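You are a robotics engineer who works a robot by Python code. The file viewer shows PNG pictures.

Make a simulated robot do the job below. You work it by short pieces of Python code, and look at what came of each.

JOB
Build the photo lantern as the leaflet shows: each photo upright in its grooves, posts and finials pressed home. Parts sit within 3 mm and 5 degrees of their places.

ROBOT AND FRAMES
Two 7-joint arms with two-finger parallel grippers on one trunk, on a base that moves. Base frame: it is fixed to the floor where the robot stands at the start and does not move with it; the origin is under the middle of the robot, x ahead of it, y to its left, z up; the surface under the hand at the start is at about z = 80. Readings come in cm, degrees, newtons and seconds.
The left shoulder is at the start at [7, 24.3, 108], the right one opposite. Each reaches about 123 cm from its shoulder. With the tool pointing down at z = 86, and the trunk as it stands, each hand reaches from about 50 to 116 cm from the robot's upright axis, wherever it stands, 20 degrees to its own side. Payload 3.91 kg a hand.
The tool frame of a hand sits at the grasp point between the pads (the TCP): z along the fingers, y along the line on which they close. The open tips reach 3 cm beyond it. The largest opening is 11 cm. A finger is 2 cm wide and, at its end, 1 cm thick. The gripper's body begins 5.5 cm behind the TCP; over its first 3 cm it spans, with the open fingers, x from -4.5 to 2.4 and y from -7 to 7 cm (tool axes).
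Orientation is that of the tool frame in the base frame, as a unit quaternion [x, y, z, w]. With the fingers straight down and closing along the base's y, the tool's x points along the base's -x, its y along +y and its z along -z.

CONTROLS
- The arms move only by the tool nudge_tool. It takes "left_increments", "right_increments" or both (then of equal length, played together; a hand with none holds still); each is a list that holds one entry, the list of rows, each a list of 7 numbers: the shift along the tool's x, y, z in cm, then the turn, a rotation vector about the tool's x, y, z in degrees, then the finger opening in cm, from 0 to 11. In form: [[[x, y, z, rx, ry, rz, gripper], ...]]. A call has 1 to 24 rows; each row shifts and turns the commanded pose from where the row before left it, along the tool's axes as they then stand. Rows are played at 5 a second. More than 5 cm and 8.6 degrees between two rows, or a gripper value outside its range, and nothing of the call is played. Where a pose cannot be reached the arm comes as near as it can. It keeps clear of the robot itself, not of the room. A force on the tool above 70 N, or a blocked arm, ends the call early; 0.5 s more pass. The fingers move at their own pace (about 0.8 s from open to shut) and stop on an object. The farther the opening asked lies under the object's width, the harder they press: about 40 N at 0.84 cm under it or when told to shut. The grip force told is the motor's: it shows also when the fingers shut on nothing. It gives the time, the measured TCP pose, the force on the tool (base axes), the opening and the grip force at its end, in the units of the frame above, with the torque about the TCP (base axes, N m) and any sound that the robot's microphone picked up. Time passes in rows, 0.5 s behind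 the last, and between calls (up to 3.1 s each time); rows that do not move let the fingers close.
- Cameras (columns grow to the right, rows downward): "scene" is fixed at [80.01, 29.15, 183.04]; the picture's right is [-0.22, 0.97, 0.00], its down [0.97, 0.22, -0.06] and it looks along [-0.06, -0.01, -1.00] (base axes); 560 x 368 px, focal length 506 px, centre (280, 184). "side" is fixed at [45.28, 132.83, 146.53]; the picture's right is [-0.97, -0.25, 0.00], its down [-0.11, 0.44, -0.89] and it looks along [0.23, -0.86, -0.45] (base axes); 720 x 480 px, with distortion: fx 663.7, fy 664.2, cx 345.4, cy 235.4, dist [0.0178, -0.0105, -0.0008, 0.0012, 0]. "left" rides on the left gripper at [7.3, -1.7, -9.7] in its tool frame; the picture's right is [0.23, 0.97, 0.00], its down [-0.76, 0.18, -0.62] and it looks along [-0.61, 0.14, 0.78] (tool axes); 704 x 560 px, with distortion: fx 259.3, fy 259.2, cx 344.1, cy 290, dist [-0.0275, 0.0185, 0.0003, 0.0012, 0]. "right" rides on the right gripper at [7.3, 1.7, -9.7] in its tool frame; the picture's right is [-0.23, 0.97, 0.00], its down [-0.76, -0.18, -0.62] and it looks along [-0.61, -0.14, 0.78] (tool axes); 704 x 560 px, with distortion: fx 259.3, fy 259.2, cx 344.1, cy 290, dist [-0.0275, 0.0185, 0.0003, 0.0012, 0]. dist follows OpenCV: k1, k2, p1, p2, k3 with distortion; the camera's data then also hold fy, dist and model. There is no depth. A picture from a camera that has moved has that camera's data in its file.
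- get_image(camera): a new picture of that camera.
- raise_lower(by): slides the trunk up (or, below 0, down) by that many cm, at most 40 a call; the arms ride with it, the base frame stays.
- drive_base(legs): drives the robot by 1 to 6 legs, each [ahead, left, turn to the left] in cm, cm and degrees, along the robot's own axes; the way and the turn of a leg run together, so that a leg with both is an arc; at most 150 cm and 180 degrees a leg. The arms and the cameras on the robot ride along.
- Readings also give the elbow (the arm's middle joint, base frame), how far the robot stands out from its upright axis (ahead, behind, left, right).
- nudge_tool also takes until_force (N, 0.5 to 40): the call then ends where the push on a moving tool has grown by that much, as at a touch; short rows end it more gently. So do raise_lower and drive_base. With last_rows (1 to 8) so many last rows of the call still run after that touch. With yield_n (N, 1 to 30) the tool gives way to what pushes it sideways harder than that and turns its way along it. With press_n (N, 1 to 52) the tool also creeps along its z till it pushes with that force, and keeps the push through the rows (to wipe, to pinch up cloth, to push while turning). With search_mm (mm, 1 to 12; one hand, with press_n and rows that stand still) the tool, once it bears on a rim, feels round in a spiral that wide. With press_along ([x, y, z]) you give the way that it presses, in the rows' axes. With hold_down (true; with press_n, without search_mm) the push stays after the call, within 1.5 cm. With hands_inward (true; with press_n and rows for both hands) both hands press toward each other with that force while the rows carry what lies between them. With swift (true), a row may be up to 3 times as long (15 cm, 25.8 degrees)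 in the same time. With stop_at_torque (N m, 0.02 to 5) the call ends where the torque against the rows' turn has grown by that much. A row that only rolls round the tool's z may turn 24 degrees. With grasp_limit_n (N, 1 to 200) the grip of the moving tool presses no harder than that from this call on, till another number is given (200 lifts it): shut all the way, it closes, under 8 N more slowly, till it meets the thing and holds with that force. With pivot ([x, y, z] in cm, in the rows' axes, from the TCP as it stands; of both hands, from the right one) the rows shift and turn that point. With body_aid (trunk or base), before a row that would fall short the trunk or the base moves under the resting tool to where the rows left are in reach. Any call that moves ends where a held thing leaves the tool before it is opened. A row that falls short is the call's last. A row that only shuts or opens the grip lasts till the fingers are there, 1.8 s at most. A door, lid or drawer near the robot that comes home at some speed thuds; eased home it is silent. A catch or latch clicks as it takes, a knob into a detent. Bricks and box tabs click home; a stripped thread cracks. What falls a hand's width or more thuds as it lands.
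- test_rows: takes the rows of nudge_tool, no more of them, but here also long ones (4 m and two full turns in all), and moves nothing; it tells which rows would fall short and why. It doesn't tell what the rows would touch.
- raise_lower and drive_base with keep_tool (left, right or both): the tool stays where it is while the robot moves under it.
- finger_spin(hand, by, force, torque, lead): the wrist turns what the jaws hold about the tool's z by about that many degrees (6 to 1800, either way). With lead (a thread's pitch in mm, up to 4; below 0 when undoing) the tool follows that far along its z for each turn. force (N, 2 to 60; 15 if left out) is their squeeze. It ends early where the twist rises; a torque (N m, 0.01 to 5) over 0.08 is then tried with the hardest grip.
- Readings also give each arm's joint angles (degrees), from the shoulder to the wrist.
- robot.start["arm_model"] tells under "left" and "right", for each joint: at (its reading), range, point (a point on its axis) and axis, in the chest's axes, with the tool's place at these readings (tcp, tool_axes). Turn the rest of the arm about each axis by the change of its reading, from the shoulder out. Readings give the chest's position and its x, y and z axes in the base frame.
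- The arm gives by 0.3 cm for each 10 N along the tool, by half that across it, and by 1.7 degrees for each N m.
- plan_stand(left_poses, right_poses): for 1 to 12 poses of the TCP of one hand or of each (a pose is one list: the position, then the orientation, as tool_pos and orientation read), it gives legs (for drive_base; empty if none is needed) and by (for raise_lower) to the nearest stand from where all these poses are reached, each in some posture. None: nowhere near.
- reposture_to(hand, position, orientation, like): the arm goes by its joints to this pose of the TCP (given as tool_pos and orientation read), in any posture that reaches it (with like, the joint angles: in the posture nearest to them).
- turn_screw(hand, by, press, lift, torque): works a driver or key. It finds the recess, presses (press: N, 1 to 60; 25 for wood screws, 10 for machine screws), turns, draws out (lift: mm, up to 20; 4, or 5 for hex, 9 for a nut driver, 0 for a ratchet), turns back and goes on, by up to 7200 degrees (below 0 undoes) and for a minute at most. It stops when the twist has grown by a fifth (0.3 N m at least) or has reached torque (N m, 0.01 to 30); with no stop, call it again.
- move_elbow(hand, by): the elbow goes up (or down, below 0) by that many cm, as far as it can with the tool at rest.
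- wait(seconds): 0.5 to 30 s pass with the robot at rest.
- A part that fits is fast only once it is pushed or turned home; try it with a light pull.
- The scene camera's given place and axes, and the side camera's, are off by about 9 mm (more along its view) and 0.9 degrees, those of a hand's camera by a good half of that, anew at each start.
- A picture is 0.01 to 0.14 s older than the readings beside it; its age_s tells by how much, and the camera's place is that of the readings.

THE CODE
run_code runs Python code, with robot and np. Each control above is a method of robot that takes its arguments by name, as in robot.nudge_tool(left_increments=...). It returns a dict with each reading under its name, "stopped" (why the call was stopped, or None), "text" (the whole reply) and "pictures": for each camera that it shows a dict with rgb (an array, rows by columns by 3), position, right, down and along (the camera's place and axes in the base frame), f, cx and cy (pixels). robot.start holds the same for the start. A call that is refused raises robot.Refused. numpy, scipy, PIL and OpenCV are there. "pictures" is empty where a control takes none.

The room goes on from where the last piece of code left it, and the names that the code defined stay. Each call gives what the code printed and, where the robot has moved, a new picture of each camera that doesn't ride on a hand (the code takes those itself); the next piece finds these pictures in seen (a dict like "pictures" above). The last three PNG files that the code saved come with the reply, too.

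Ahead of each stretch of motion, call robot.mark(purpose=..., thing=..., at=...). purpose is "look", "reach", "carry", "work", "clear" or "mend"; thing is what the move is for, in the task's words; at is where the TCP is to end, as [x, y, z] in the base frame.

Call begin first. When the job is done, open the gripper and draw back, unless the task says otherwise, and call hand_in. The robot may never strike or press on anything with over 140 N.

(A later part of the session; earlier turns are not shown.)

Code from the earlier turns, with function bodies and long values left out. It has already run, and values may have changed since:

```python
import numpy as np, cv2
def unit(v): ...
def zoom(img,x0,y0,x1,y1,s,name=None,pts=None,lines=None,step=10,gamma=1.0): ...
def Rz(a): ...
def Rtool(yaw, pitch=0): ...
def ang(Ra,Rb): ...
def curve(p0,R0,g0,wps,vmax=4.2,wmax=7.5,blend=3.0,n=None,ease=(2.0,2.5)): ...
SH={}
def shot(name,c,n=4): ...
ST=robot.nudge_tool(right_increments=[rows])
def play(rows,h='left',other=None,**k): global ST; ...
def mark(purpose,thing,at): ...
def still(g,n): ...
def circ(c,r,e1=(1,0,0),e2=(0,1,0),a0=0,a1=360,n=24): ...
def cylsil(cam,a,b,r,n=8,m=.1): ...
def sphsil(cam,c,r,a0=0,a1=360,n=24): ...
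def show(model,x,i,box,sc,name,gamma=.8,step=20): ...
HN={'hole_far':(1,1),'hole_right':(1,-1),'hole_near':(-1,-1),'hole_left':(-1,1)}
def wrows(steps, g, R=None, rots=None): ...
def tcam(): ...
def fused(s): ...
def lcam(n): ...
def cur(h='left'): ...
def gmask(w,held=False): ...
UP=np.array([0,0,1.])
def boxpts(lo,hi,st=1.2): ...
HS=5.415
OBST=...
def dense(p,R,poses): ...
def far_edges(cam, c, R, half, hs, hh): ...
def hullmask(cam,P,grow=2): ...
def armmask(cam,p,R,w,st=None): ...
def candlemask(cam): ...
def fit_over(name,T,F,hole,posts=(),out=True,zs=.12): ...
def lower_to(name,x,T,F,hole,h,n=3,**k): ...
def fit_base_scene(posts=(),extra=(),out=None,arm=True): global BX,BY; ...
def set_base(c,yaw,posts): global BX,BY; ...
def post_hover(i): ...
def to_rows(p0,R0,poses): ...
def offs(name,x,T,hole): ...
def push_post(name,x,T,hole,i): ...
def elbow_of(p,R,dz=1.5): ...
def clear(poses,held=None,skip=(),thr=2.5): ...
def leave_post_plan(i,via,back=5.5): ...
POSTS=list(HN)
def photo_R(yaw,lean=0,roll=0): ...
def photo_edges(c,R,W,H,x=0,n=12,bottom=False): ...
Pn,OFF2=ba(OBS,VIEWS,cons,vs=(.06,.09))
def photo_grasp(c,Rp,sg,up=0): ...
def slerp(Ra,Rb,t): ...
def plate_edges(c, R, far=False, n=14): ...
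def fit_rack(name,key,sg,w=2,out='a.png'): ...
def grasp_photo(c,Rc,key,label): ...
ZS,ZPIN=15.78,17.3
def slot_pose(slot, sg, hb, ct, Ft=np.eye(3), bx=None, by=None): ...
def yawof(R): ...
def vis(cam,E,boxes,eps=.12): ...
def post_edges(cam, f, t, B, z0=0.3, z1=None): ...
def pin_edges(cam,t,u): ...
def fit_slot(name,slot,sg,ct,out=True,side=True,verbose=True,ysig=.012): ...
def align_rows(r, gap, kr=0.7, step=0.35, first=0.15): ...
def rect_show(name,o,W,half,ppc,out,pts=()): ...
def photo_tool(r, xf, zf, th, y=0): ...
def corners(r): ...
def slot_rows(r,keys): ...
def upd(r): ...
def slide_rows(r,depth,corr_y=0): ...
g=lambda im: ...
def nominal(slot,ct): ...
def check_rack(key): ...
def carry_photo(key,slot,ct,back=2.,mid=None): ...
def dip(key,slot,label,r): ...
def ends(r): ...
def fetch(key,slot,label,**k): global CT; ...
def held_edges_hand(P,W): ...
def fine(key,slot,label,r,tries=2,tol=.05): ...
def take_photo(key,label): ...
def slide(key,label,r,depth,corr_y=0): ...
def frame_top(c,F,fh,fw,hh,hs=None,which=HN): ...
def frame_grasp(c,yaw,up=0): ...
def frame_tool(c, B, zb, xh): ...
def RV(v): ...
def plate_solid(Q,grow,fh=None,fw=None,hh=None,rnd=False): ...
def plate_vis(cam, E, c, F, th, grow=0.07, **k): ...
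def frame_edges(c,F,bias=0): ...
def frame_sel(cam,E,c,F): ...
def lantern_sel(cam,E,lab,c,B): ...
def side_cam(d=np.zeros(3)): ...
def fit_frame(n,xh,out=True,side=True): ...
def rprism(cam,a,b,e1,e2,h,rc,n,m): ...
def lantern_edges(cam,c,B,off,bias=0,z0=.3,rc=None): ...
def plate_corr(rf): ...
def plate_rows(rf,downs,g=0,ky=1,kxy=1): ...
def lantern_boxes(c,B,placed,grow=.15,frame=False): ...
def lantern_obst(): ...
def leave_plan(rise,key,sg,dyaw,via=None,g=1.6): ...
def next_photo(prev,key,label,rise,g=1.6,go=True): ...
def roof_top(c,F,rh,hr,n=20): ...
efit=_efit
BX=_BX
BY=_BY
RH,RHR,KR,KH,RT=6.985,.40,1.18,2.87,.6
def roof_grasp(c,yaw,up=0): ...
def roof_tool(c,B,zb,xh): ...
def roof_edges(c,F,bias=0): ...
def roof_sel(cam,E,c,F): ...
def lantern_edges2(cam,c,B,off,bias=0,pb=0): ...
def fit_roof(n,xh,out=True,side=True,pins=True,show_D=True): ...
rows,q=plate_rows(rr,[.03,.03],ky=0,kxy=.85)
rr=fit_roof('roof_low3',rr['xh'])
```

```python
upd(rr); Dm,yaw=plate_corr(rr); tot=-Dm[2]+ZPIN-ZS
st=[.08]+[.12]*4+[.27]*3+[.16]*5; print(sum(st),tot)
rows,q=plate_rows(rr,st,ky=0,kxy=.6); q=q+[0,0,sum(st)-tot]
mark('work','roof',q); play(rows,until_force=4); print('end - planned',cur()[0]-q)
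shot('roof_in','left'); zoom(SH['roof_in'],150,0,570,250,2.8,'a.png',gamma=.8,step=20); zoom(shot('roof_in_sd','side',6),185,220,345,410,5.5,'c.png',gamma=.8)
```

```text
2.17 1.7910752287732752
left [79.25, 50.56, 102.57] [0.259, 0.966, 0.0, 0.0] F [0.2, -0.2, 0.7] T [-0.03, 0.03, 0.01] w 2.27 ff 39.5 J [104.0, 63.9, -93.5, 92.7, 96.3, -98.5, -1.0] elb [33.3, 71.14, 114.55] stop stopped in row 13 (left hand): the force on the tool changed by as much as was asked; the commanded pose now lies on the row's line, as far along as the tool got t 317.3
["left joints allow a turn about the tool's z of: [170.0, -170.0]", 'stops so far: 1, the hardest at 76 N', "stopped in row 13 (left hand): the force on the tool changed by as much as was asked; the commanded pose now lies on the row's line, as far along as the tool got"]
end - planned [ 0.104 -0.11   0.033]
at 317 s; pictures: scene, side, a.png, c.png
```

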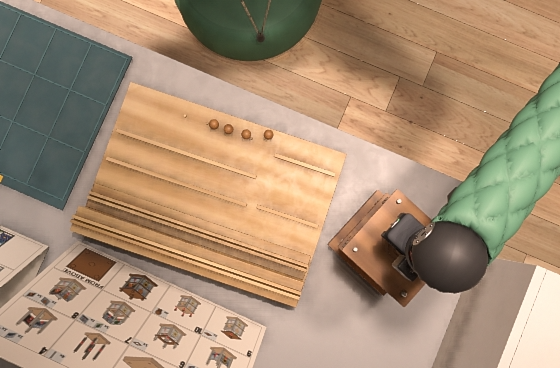

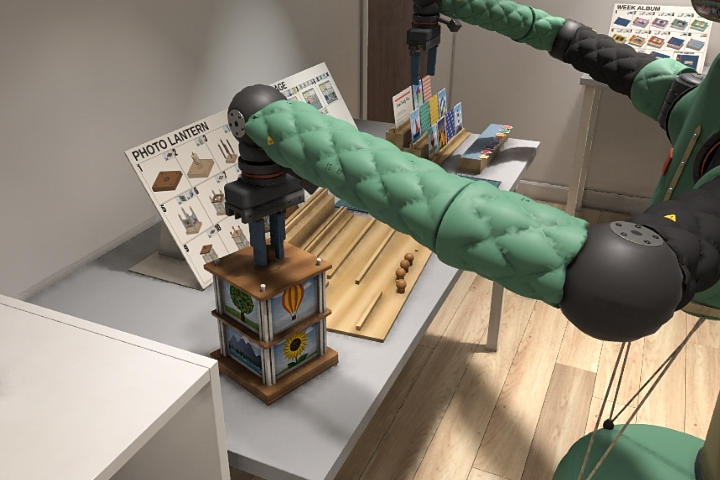

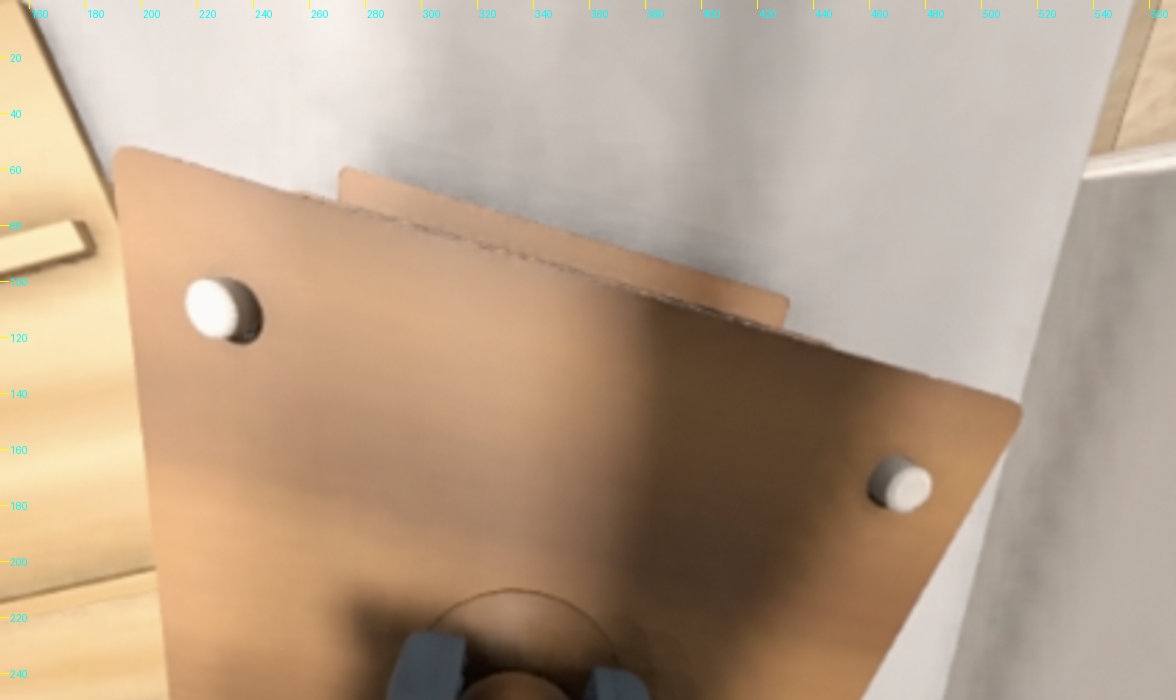

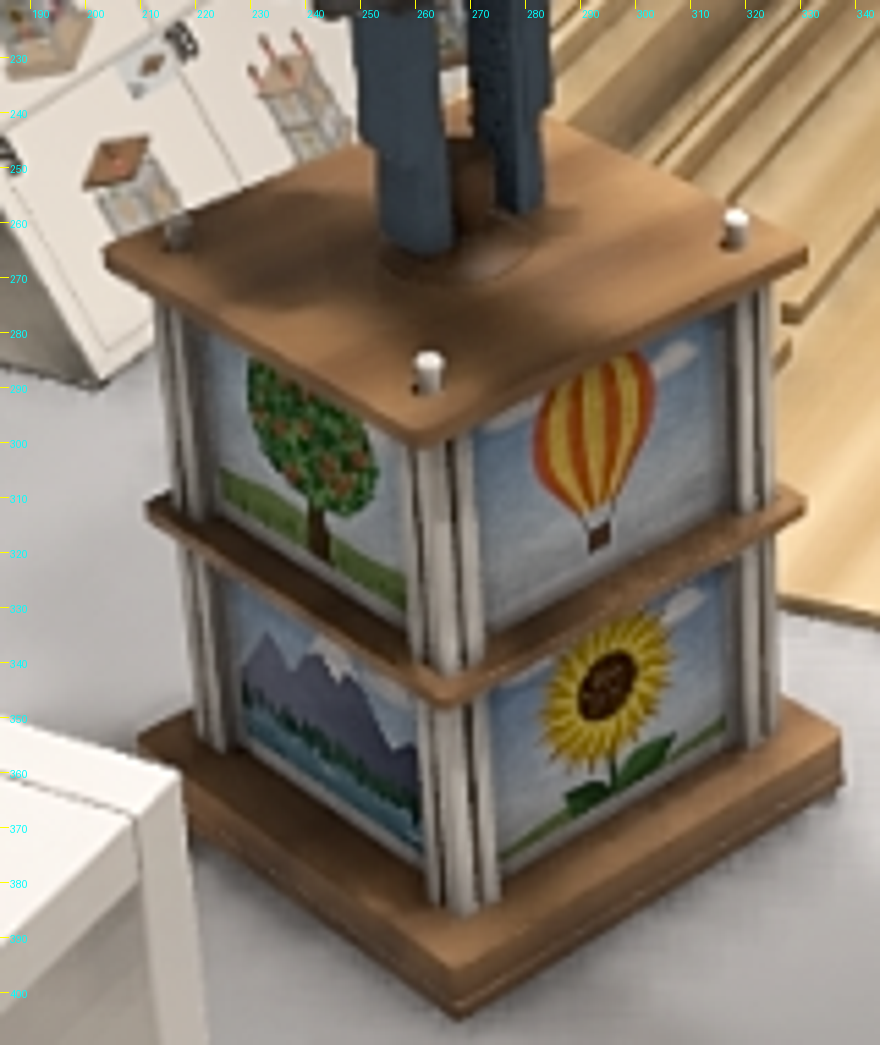

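```python
cand=[]
for k,v in SH.items():
    if k.endswith(('_sd','_sc')) or k.startswith('tmp') or v['rgb'].shape[1]!=704: continue
    try:
        c=lcam(k); o=[]
        for f in('fin1','fin2','fin3','fin4'):
            u=c.proj(Pn[f]); d=np.linalg.norm(c.pos-Pn[f]); al=(Pn[f]-c.pos)@c.R[:,2]
            if al>0 and 15<u[0]<690 and 15<u[1]<330 and d<33: o.append((f,round(d),int(u[0]),int(u[1]),round(np.degrees(np.arccos((c.pos-Pn[f])[2]/d)))))
        if o: print(k,o)
    except Exception as e: pass
zoom(SH['p4_grip'],20,20,260,160,4.5,'a.png',gamma=.85,step=10)
zoom(SH['p4_hover'],20,40,300,170,4,'b.png',gamma=.85,step=10)
zoom(SH['roof_in_sd'],385,245,425,300,14,'c.png',gamma=.8,step=5)
```

```text
candle_pre [('fin2', 31, 542, 239, 45), ('fin3', 29, 507, 232, 41), ('fin4', 27, 477, 225, 36)]
candle_grip [('fin1', 31, 628, 255, 57), ('fin2', 27, 569, 260, 53), ('fin3', 25, 529, 253, 48), ('fin4', 23, 495, 245, 44)]
candle_pre2 [('fin1', 28, 594, 254, 51), ('fin2', 26, 534, 257, 46), ('fin3', 23, 492, 249, 41), ('fin4', 22, 455, 240, 35)]
candle_grip2 [('fin1', 26, 670, 296, 62), ('fin2', 23, 591, 300, 57), ('fin3', 20, 539, 291, 52), ('fin4', 18, 494, 281, 46)]
p1_hover [('fin1', 22, 85, 56, 42)]
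p2_hover [('fin1', 20, 166, 83, 35), ('fin2', 22, 71, 84, 42)]
p2_grip [('fin1', 17, 110, 21, 42)]
p3_hover [('fin1', 19, 230, 107, 28), ('fin2', 20, 145, 111, 35), ('fin3', 22, 65, 92, 42)]
p3_grip [('fin1', 16, 204, 50, 35), ('fin2', 17, 81, 49, 42)]
p4_hover [('fin1', 18, 292, 123, 23), ('fin2', 19, 213, 128, 27), ('fin3', 21, 143, 113, 35), ('fin4', 22, 76, 95, 41)]
p4_grip [('fin1', 15, 284, 81, 30), ('fin2', 15, 175, 85, 34), ('fin3', 17, 71, 58, 43)]
mount_grip [('fin1', 32, 679, 137, 57)]
light_hover [('fin3', 31, 29, 41, 50), ('fin4', 31, 58, 104, 50)]
light_grip [('fin4', 30, 26, 110, 53)]
ball_hover [('fin1', 32, 27, 98, 52), ('fin2', 32, 77, 169, 52)]
ball_grip [('fin2', 31, 57, 181, 55), ('fin3', 32, 80, 226, 57)]
roof_hover [('fin4', 21, 631, 68, 40)]
roof_grip [('fin4', 18, 689, 69, 45)]
at 317 s; pictures: a.png, b.png, c.png
```

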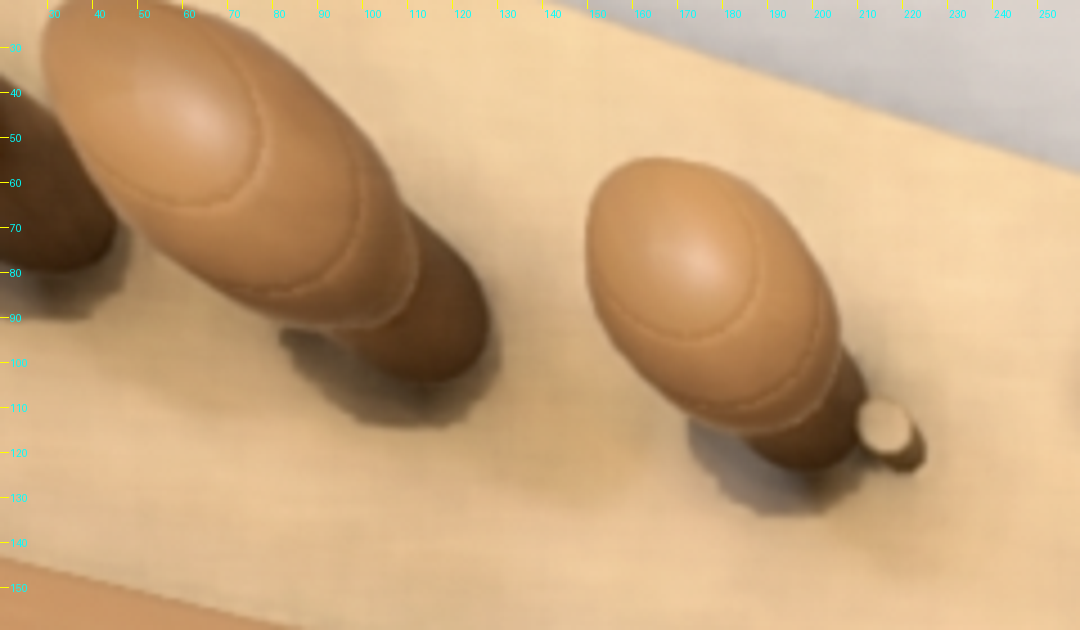

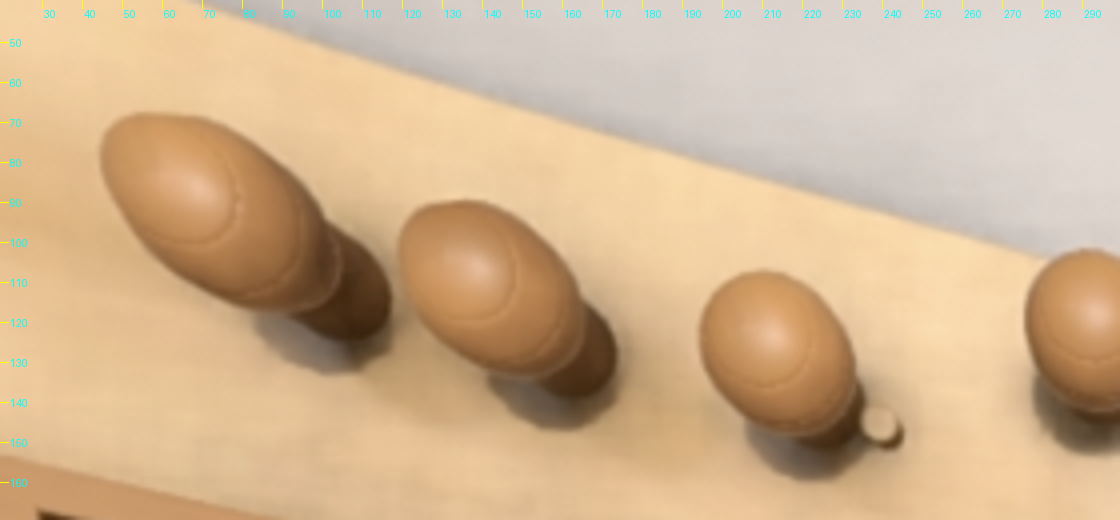

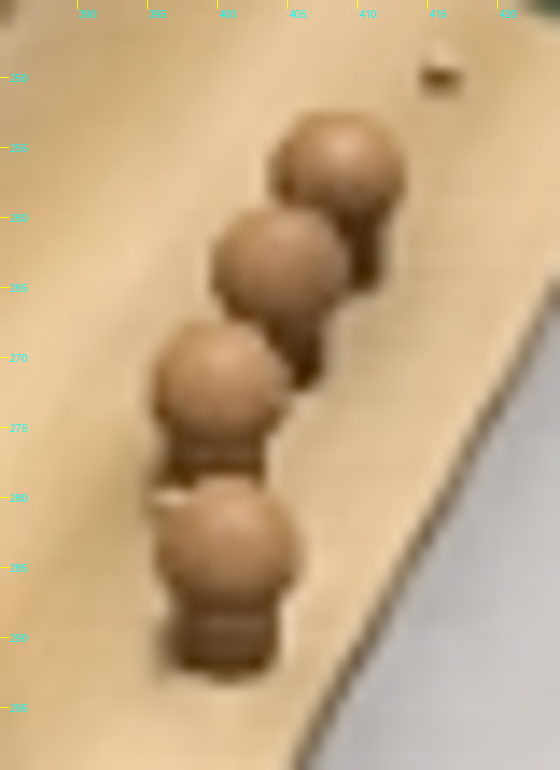

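```python
zoom(SH['candle_grip2'],465,255,700,335,5,'a.png',gamma=.8,step=10)
def fin_edges(cam,f,u,rb,hb,rn,neck=True,n=28):
    # f: centre of the underside, u: axis up
    c=f+u*hb; S=sphsil(cam,c,rb,n=n); v=cam.pos-f; v=unit(v-u*(v@u))
    N=np.vstack(cylsil(cam,f+u*.08,f+u*1.0,rn,5,.05)+[circ(f+u*.03,rn,v,np.cross(u,v),-80,80,11)])
    return np.vstack([S,N])
def fin_sel(cam,E,f,u,rb,hb,rn,n=28):
    c=f+u*hb; d=E[:,:3]-cam.pos; d/=np.linalg.norm(d,axis=1,keepdims=True); ok=np.ones(len(E),bool)
    ok[n:]=np.linalg.norm(np.cross(d[n:],c-cam.pos),axis=1)>rb+.08
    ax=f+u*np.linspace(0,1.2,8)[:,None]; ok[:n]=np.linalg.norm(np.cross(d[:n,None],(ax-cam.pos)[None]),axis=2).min(1)>rn+.06
    return ok
for f,ns in(('fin2',['p4_grip','p4_hover','candle_grip2']),('fin3',['p4_grip','candle_grip2','candle_pre2']),('fin4',['p4_hover','candle_grip2','roof_hover','candle_pre2']),('fin1',['p4_grip','p3_grip','candle_pre2'])):
    for n in ns:
        cam=lcam(n); x=np.r_[Pn[f][:2],80.5,1.05,1.95,.8]; x0=x.copy()
        for rg in((5,3),(1.5,1.2)):
            ok=fin_sel(cam,fin_edges(cam,x[:3],UP,*x[3:]),x[:3],UP,*x[3:])
            m=lambda x:[(SH[n],cam,fin_edges(cam,x[:3],UP,*x[3:])[ok],[])]
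            x=efit(m,x,np.full(6,50.),rngs=rg,prior=lambda x:(x-x0)/[.5,.5,.03,.2,.3,.2],verbose=False)
        print(f,n,np.round(x,2),np.round(efit.sd,3))
        if (f,n)==('fin2','p4_grip'): show(m,x,0,(140,40,240,140),8,'b.png',step=10)
        if (f,n)==('fin4','candle_grip2'): show(m,x,0,(465,255,535,325),11,'c.png',step=10)
```

```text
fin2 p4_grip [64.43 19.21 80.5   1.01  1.65  0.75] [0.018 0.018 0.03  0.006 0.029 0.013]
fin2 p4_hover [64.42 19.18 80.5   1.02  1.67  0.74] [0.027 0.029 0.03  0.008 0.074 0.029]
fin2 candle_grip2 [64.69 19.45 80.5   1.    1.77  0.69] [0.021 0.04  0.03  0.007 0.018 0.008]
fin3 p4_grip [64.29 15.59 80.5   1.    1.86  0.73] [0.015 0.024 0.03  0.005 0.018 0.009]
fin3 candle_grip2 [64.47 15.68 80.5   1.05  1.74  0.69] [0.021 0.032 0.03  0.007 0.019 0.009]
fin3 candle_pre2 [64.37 15.63 80.5   1.    1.83  0.68] [0.019 0.027 0.03  0.009 0.033 0.013]
fin4 p4_hover [64.05 12.55 80.5   0.99  2.08  0.73] [0.014 0.028 0.03  0.006 0.025 0.009]
fin4 candle_grip2 [64.19 12.52 80.5   1.04  1.77  0.69] [0.021 0.026 0.03  0.006 0.021 0.011]
fin4 roof_hover [64.03 12.35 80.5   0.99  2.01  0.88] [0.006 0.031 0.03  0.006 0.029 0.009]
fin4 candle_pre2 [64.12 12.5  80.5   1.04  1.73  0.72] [0.02  0.024 0.03  0.009 0.041 0.014]
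fin1 p4_grip [63.42 23.66 80.5   1.02  1.59  0.77] [0.032 0.009 0.03  0.007 0.052 0.022]
fin1 p3_grip [63.82 23.8  80.5   0.97  2.2   0.71] [0.021 0.015 0.03  0.005 0.027 0.01 ]
fin1 candle_pre2 [63.68 23.81 80.5   0.98  1.84  0.7 ] [0.015 0.037 0.03  0.008 0.021 0.009]
at 317 s; pictures: a.png, b.png, c.png
```

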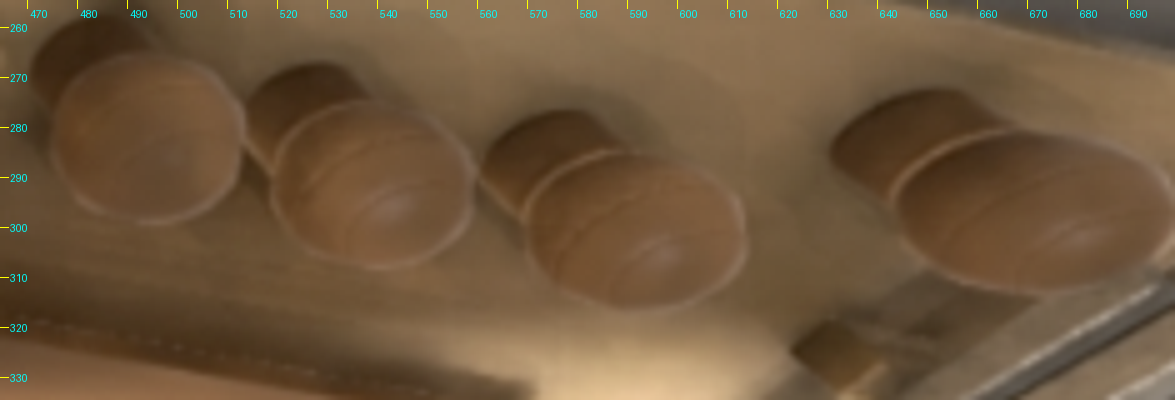

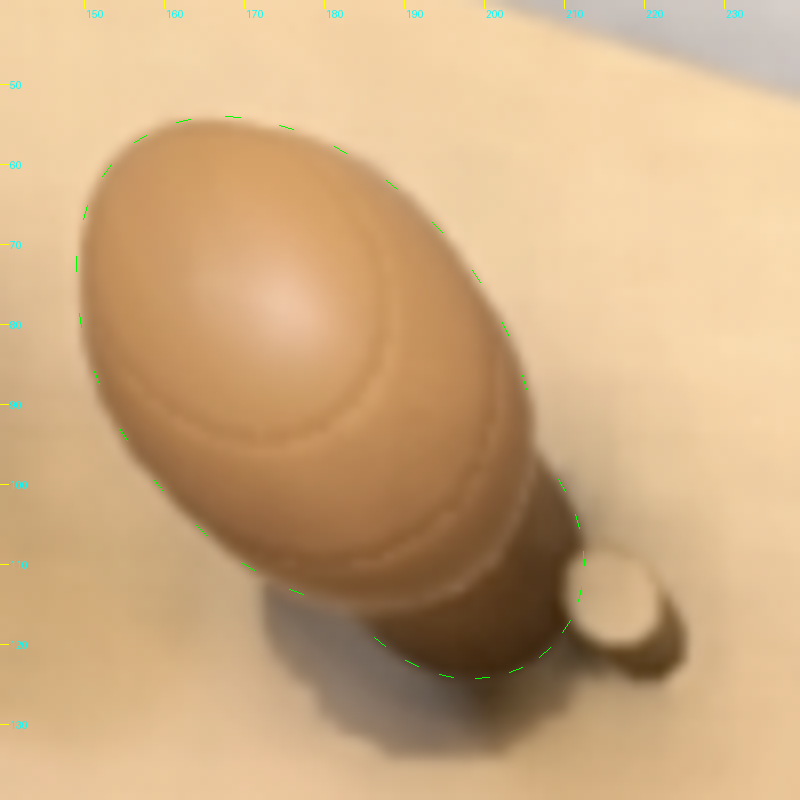

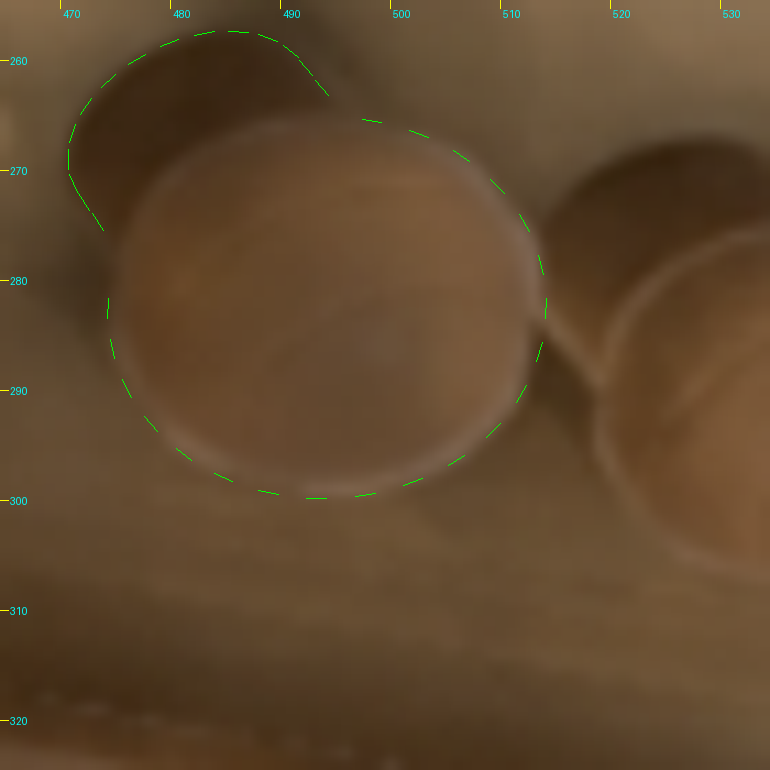

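```python
FRB,FHB,FRN=1.0,1.8,.70; FYAW=-75; RF=Rtool(FYAW,0); TRZ=80.5
set_base([79.75,50.35,82.18],-29.75,POSTS); lantern_obst()
for k in('parts','fins'): OBST.pop(k,None)
def roof_obst():
    B=Rz(BY); OBST['roof']=(BX+UP*(ZS+RT/2),B,np.array([RH,RH,RT/2])); OBST['knob']=(BX+UP*(ZS+RT+KH/2),B,np.array([1.2,1.2,KH/2]))
roof_obst()
FIN={k:np.r_[Pn[k][:2],TRZ] for k in('fin1','fin2','fin3','fin4')}
for k,v in FIN.items(): OBST[k]=(v+UP*1.4,RF,np.array([1,1,1.4]))
def to_finial(prev,key,g,rise,go=True):
    p,R=cur(); p1=p+[0,0,rise]; hov=FIN[key]+UP*(3.8+2.8)
    ra=still(g,1)+to_rows(p,R,curve(p,R,g,[(p1,R,g)],ease=(2,1)))
    d=(hov-p1)*[1,1,0]; L=np.linalg.norm(d); out=np.clip((p1[1]-38.5)/abs(d[1]),.2,.7); m1=p1+d*out
    b=curve(p1,R,g,[(m1,slerp(R,RF,min(1,out+.15)),3.2),(hov+UP*3.5-d/L*1,RF,3.2),(hov,RF,3.2)],blend=4,ease=(1.5,3),wmax=8)
    best=clear(dense(p1,R,b)); rb=to_rows(p1,R,b); print(len(ra),len(rb),hov)
    t=robot.test_rows(left_increments=[ra+rb]); print(t['text'][:200])
    if not go or min(v[0] for v in best.values())<.7 or 'every row is in reach' not in t['text']: return
    mark('clear',prev,p1); play(ra); mark('reach','finial',hov); play(rb); print(cur()[0]-hov,ang(cur()[1],RF))
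    n=key+'_hover'; shot(n,'left'); return fit_fin_tray(n,FIN[key],3.2)
def fit_fin_tray(n,f0,g,out='a.png'):
    cam=lcam(n); x=np.r_[f0,FRB,FHB,FRN]; x0=x.copy()
    for rg in((6,4,2.5),(1.5,1.2)):
        ok=fin_sel(cam,fin_edges(cam,x[:3],UP,*x[3:]),x[:3],UP,*x[3:])
        m=lambda x:[(SH[n],cam,fin_edges(cam,x[:3],UP,*x[3:])[ok],gmask(g))]
        x=efit(m,x,np.full(6,50.),rngs=rg,prior=lambda x:(x-x0)/[.4,.4,.02,.02,.05,.01],verbose=rg[0]<2)
    show(m,x,0,(270,150,410,290),6,out,step=10); return x[:3]
f=to_finial('roof','fin1',4.0,3.6)
zoom(shot('tmp','side',6),185,220,345,410,5,'c.png',gamma=.8)
```

```text
clearances {('fing', 'knob'): (1.74, 0), ('fing', 'fin1'): (1.0, 23)} of 24
3 12 [63.585 23.621 87.1  ]
every row is in reach
left [79.33, 50.51, 106.07] [0.259, 0.966, 0.0, 0.0] F [-0.1, 0.2, -0.3] T [-0.01, -0.02, 0.0] w 4.03 ff 0.0 J [105.4, 63.1, -91.8, 91.5, 97.1, -101.4, -1.1] elb [33.95, 70.76, 115.22] stop None t 318.8
["left joints allow a turn about the tool's z of: [170.0, -170.0]", 'stops so far: 1, the hardest at 76 N']
left [63.11, 23.9, 86.9] [0.608, 0.794, 0.0, -0.003] F [-0.3, 0.1, -0.2] T [0.0, 0.0, 0.03] w 3.25 ff 0.0 J [93.6, 57.7, -96.0, 124.2, 89.5, -86.6, -8.4] elb [38.98, 67.61, 109.62] stop None t 322.0
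["left joints allow a turn about the tool's z of: [160.0, -180.0]", 'stops so far: 1, the hardest at 76 N']
[-0.234  0.187 -0.219] 0.3328153192147686
fit [(30, 0.13)] x [63.649 23.579 80.497  0.954  1.763  0.702] sd [0.009 0.015 0.02  0.006 0.029 0.009]
at 322 s; pictures: scene, side, a.png, c.png
```

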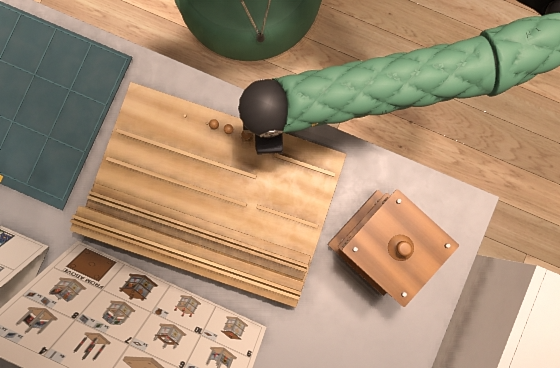

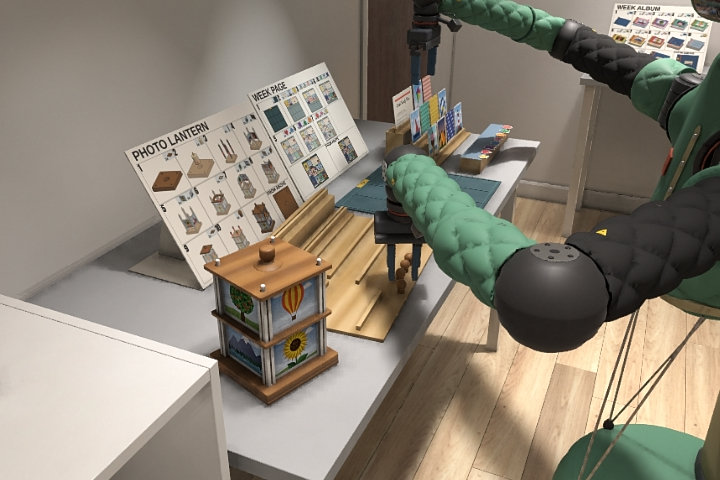

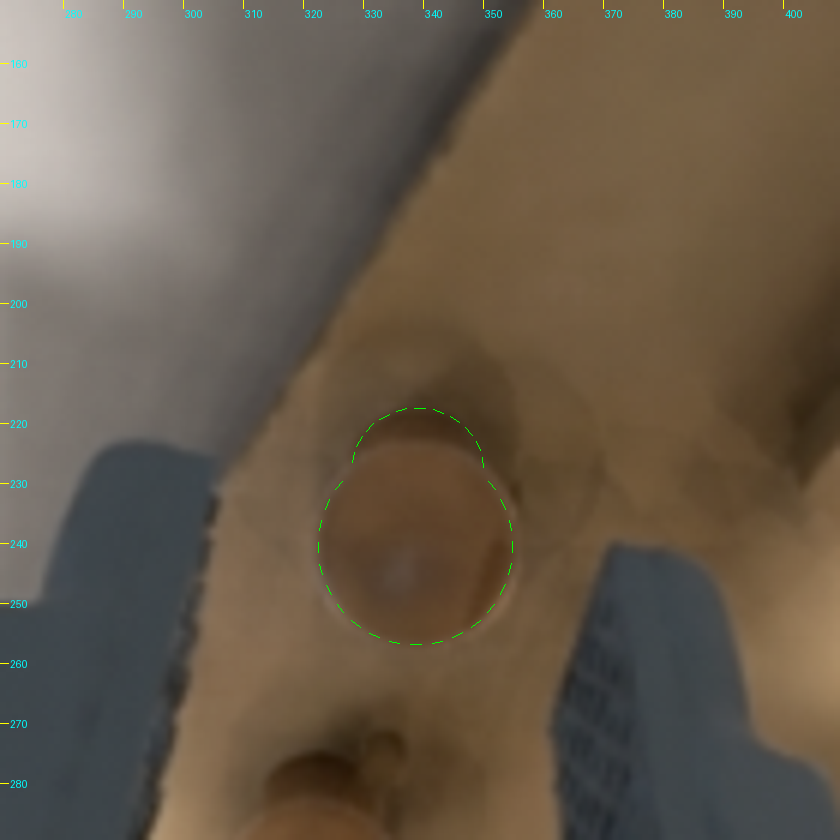

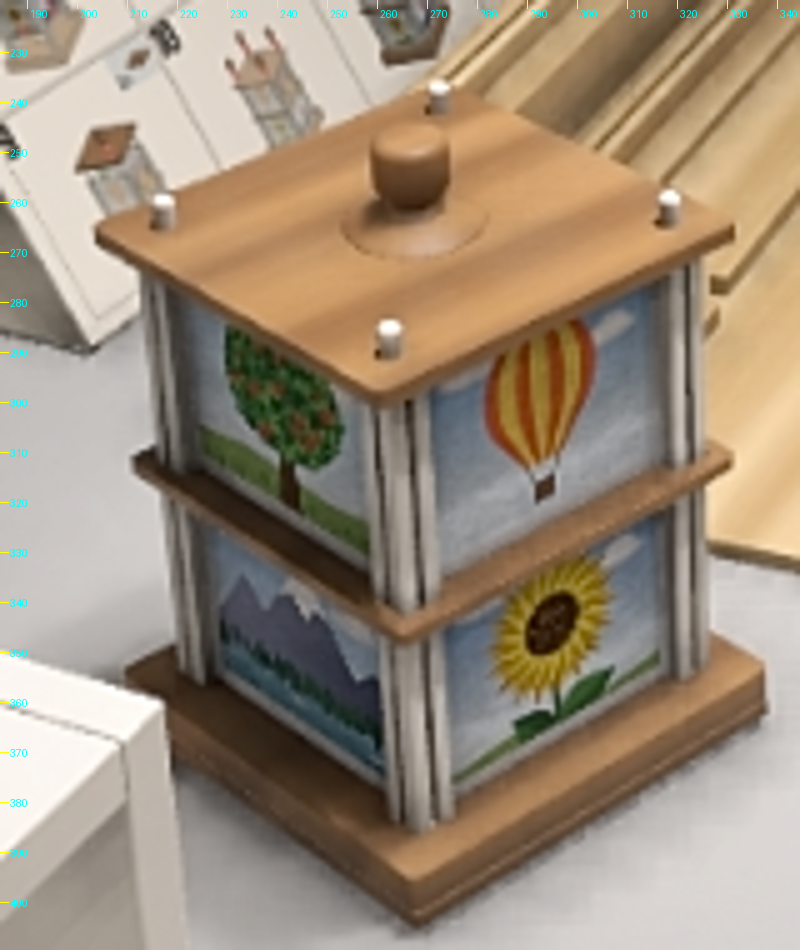

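```python
def fit_fin_hand(n,x0,g=2.0,out='b.png',free=True):
    tc=tcam(); x=np.array(x0,float); x0=x.copy()  # ball centre (tool), lean of the axis about x and y
    def geo(x): u=RV([x[3],x[4],0])@np.array([0,0,-1.]); return x[:3]-u*FHB,u
    for rg in((4,2.5),(1.5,1.2)):
        f,u=geo(x); ok=fin_sel(tc,fin_edges(tc,f,u,FRB,FHB,FRN),f,u,FRB,FHB,FRN)
        m=lambda x:[(SH[n],tc,fin_edges(tc,*geo(x),x[5],FHB,FRN)[ok],gmask(g))]
        x=efit(m,x,np.full(6,50.),rngs=rg,prior=lambda x:(x-x0)/[.3,.3,.02,4 if free else .01,4 if free else .01,.02],verbose=rg[0]<2)
    if out: show(m,x,0,(290,200,380,290),9,out,step=10)
    return x,geo(x)
def take_finial(key,f):
    p,R=cur(); q=f+UP*3.8; d=q-p
    rows=wrows([[d[0],d[1],d[2]*.25],[0,0,d[2]*.35],[0,0,d[2]*.25],[0,0,d[2]*.15]],3.2,R); mark('reach','finial',q); play(rows,until_force=5)
    if ST['stopped']: return
    n=key+'_down'; shot(n,'left'); p,R=fused(SH[n]); zb=(R.T@(FIN[key]+UP*FHB-p))[2]
    x,_=fit_fin_hand(n,[0,0,zb,0,0,FRB],3.2,'a.png',free=False); print('ball in tool',x[:3]); return x
xb=take_finial('fin1',f)
```

```text
left [63.53, 23.63, 84.25] [0.608, 0.794, 0.002, -0.004] F [-0.2, 0.1, -0.1] T [-0.06, 0.01, -0.04] w 3.25 ff 0.2 J [93.2, 57.0, -98.1, 123.5, 88.0, -84.6, -8.4] elb [39.58, 67.74, 108.53] stop None t 323.5
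["left joints allow a turn about the tool's z of: [160.0, -180.0]", 'stops so far: 1, the hardest at 76 N']
fit [(25, 0.22)] x [ 0.023 -0.13   1.967  0.    -0.     0.956] sd [0.015 0.006 0.02  0.01  0.01  0.006]
ball in tool [ 0.023 -0.13   1.967]
at 324 s; pictures: scene, side, a.png
```

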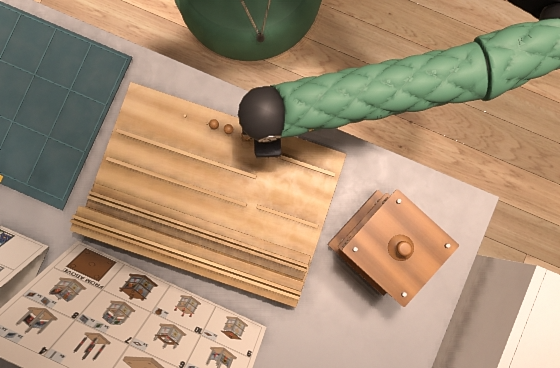

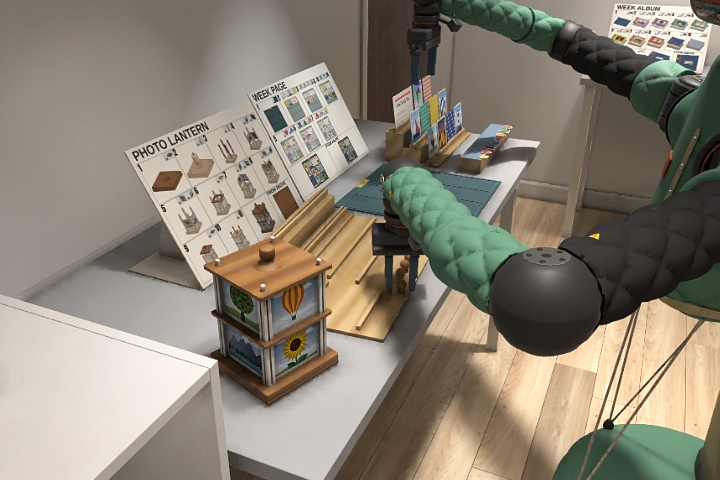

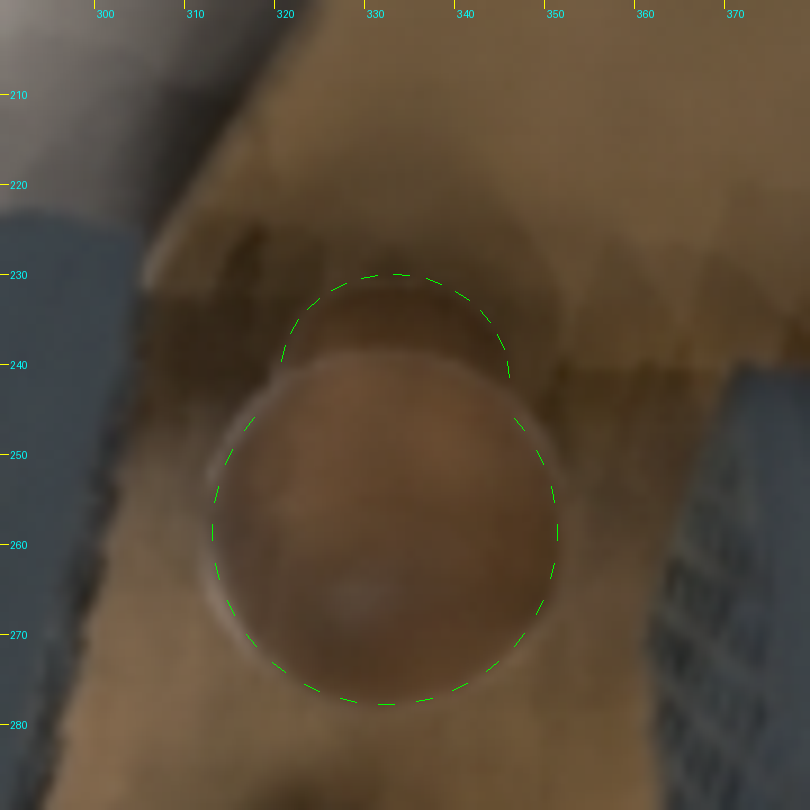

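```python
def grip_finial(key,xb):
    p,R=cur(); mark('reach','finial',p+R[:,1]*xb[1]); dy=float(xb[1]*.9) if abs(xb[1])>.04 else 0.
    play(([[0,dy,0,0,0,0,2.7],[0,0,0,0,0,0,2.7]] if dy else [])+still(0,1),grasp_limit_n=25)
    n=key+'_grip'; shot(n,'left'); x,(f,u)=fit_fin_hand(n,[xb[0],0,xb[2],0,0,.97]); print('held: ball',x[:3],'lean',x[3:5],'foot',f); return x
xf=grip_finial('fin1',xb)
```

```text
left [63.48, 23.42, 84.2] [0.61, 0.792, 0.002, -0.001] F [1.3, 0.7, -0.6] T [-0.01, -0.02, 0.03] w 1.88 ff 23.1 J [93.1, 57.1, -98.0, 123.8, 87.8, -84.5, -8.6] elb [39.31, 67.77, 108.78] stop None t 324.7
["left joints allow a turn about the tool's z of: [160.0, -180.0]", 'stops so far: 1, the hardest at 76 N']
fit [(23, 0.14)] x [-0.002  0.002  1.966  2.214 -1.209  0.964] sd [0.017 0.008 0.02  0.48  0.644 0.007]
held: ball [-0.002  0.002  1.966] lean [ 2.214 -1.209] foot [-0.04  -0.067  3.765]
at 325 s; pictures: scene, side, b.png
```

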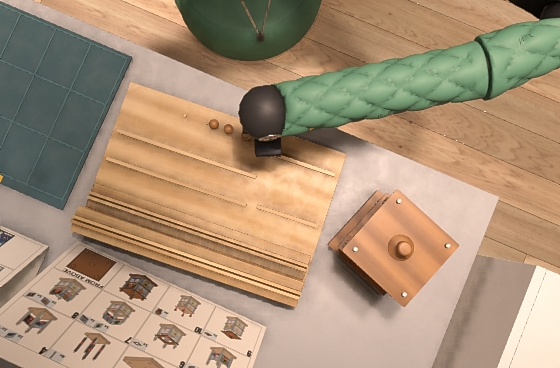

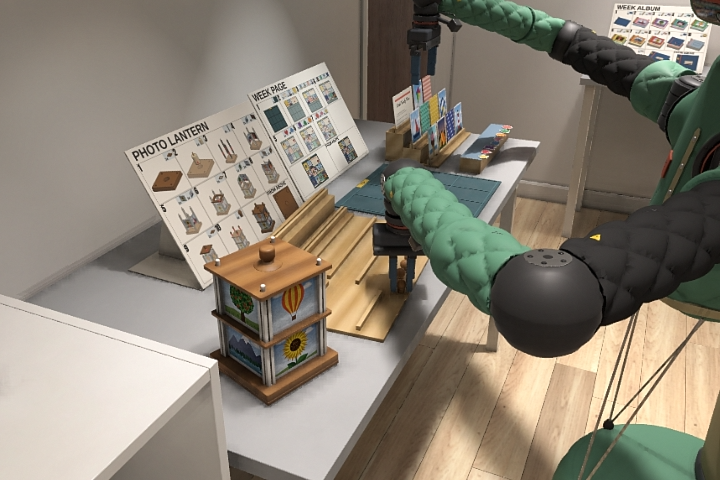

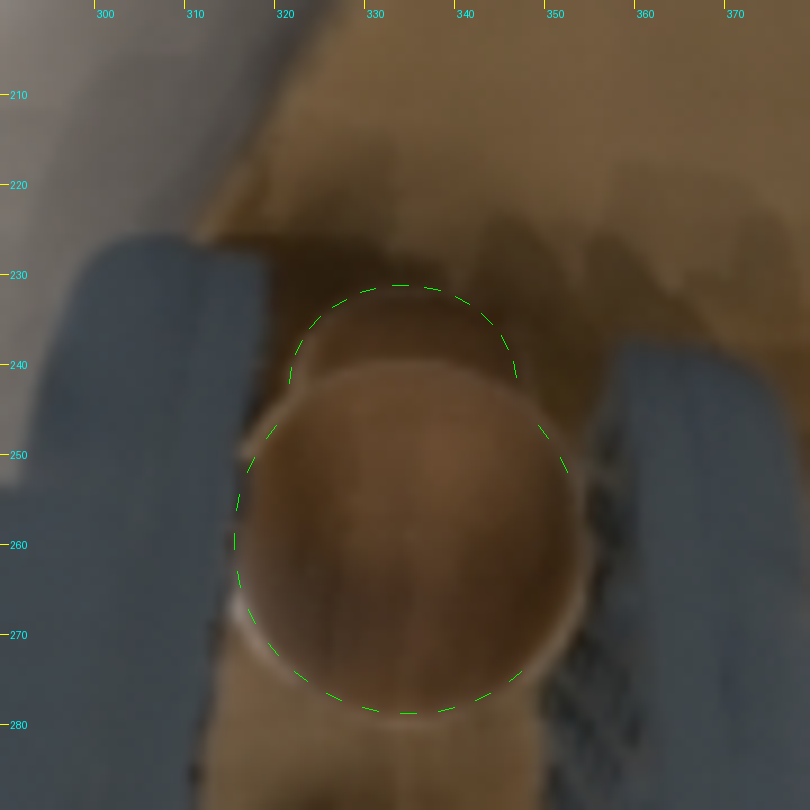

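```python
def pin_top(k): return BX+Rz(BY)@np.array([HN[k][0]*HS,HN[k][1]*HS,ZPIN])
def carry_finial(key,pin,xf,gap=.9,top=2.0):
    p,R=cur(); OBST.pop(key,None); foot=np.array([xf[0],xf[1],xf[2]+FHB]); q=pin_top(pin)+UP*gap-RF@foot
    d=(q-p)*[1,1,0]; k=np.clip((36-p[1])/d[1],.15,.6); m1=p+d*k; m1[2]=q[2]+top-.3
    b=curve(p,R,0,[(p+UP*4,R,0),(m1,RF,0),(q+UP*top,RF,0),(q,RF,0)],blend=5,ease=(2.5,3.5),vmax=4.2)
    H=foot+boxpts([-.8,-.8,-2.8],[.8,.8,0],.5)
    best=clear(dense(p,R,b)[2:],held=(H,1.9),skip=('tray',)); rows=to_rows(p,R,b); print(len(rows),q)
    t=robot.test_rows(left_increments=[rows]); print(t['text'][:200])
    if min(v[0] for v in best.values())<.6 or 'every row is in reach' not in t['text']: return
    mark('carry','finial',q); play(rows); print(cur()[0]-q,ang(cur()[1],RF))
    n=key+'_over'; shot(n,'left'); shot(n+'_sd','side',6); return n
n=carry_finial('fin1','hole_far',xf)
zoom(SH[n],130,100,480,360,3,'a.png',gamma=.8,step=20); zoom(SH[n],290,190,380,290,9,'b.png',gamma=.7); zoom(SH[n+'_sd'],185,210,345,310,6,'c.png',gamma=.8)
```

```text
clearances {('fing', 'fin2'): (2.41, 0), ('fing', 'knob'): (2.04, 20), ('held', 'knob'): (2.27, 19), ('held', 'hole_far'): (0.8, 27), ('fing', 'hole_far'): (1.58, 27), ('held', 'roof'): (1.82, 27), ('held', 'ph_left'): (2.5, 27), ('held', 'ph_back'): (2.5, 27)} of 28
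15 [ 87.136  52.365 104.146]
every row is in reach
left [86.81, 52.55, 104.19] [0.608, 0.794, 0.0, 0.0] F [0.1, -0.9, -0.4] T [0.02, 0.02, 0.0] w 1.88 ff 23.2 J [103.4, 56.7, -92.2, 78.2, 95.3, -99.9, -52.9] elb [38.86, 67.26, 114.94] stop None t 328.8
["left joints allow a turn about the tool's z of: [110.0, -220.0]", 'stops so far: 1, the hardest at 76 N']
[-0.066  0.157  0.068] 0.23401443619132245
at 329 s; pictures: scene, side, a.png, b.png, c.png
```

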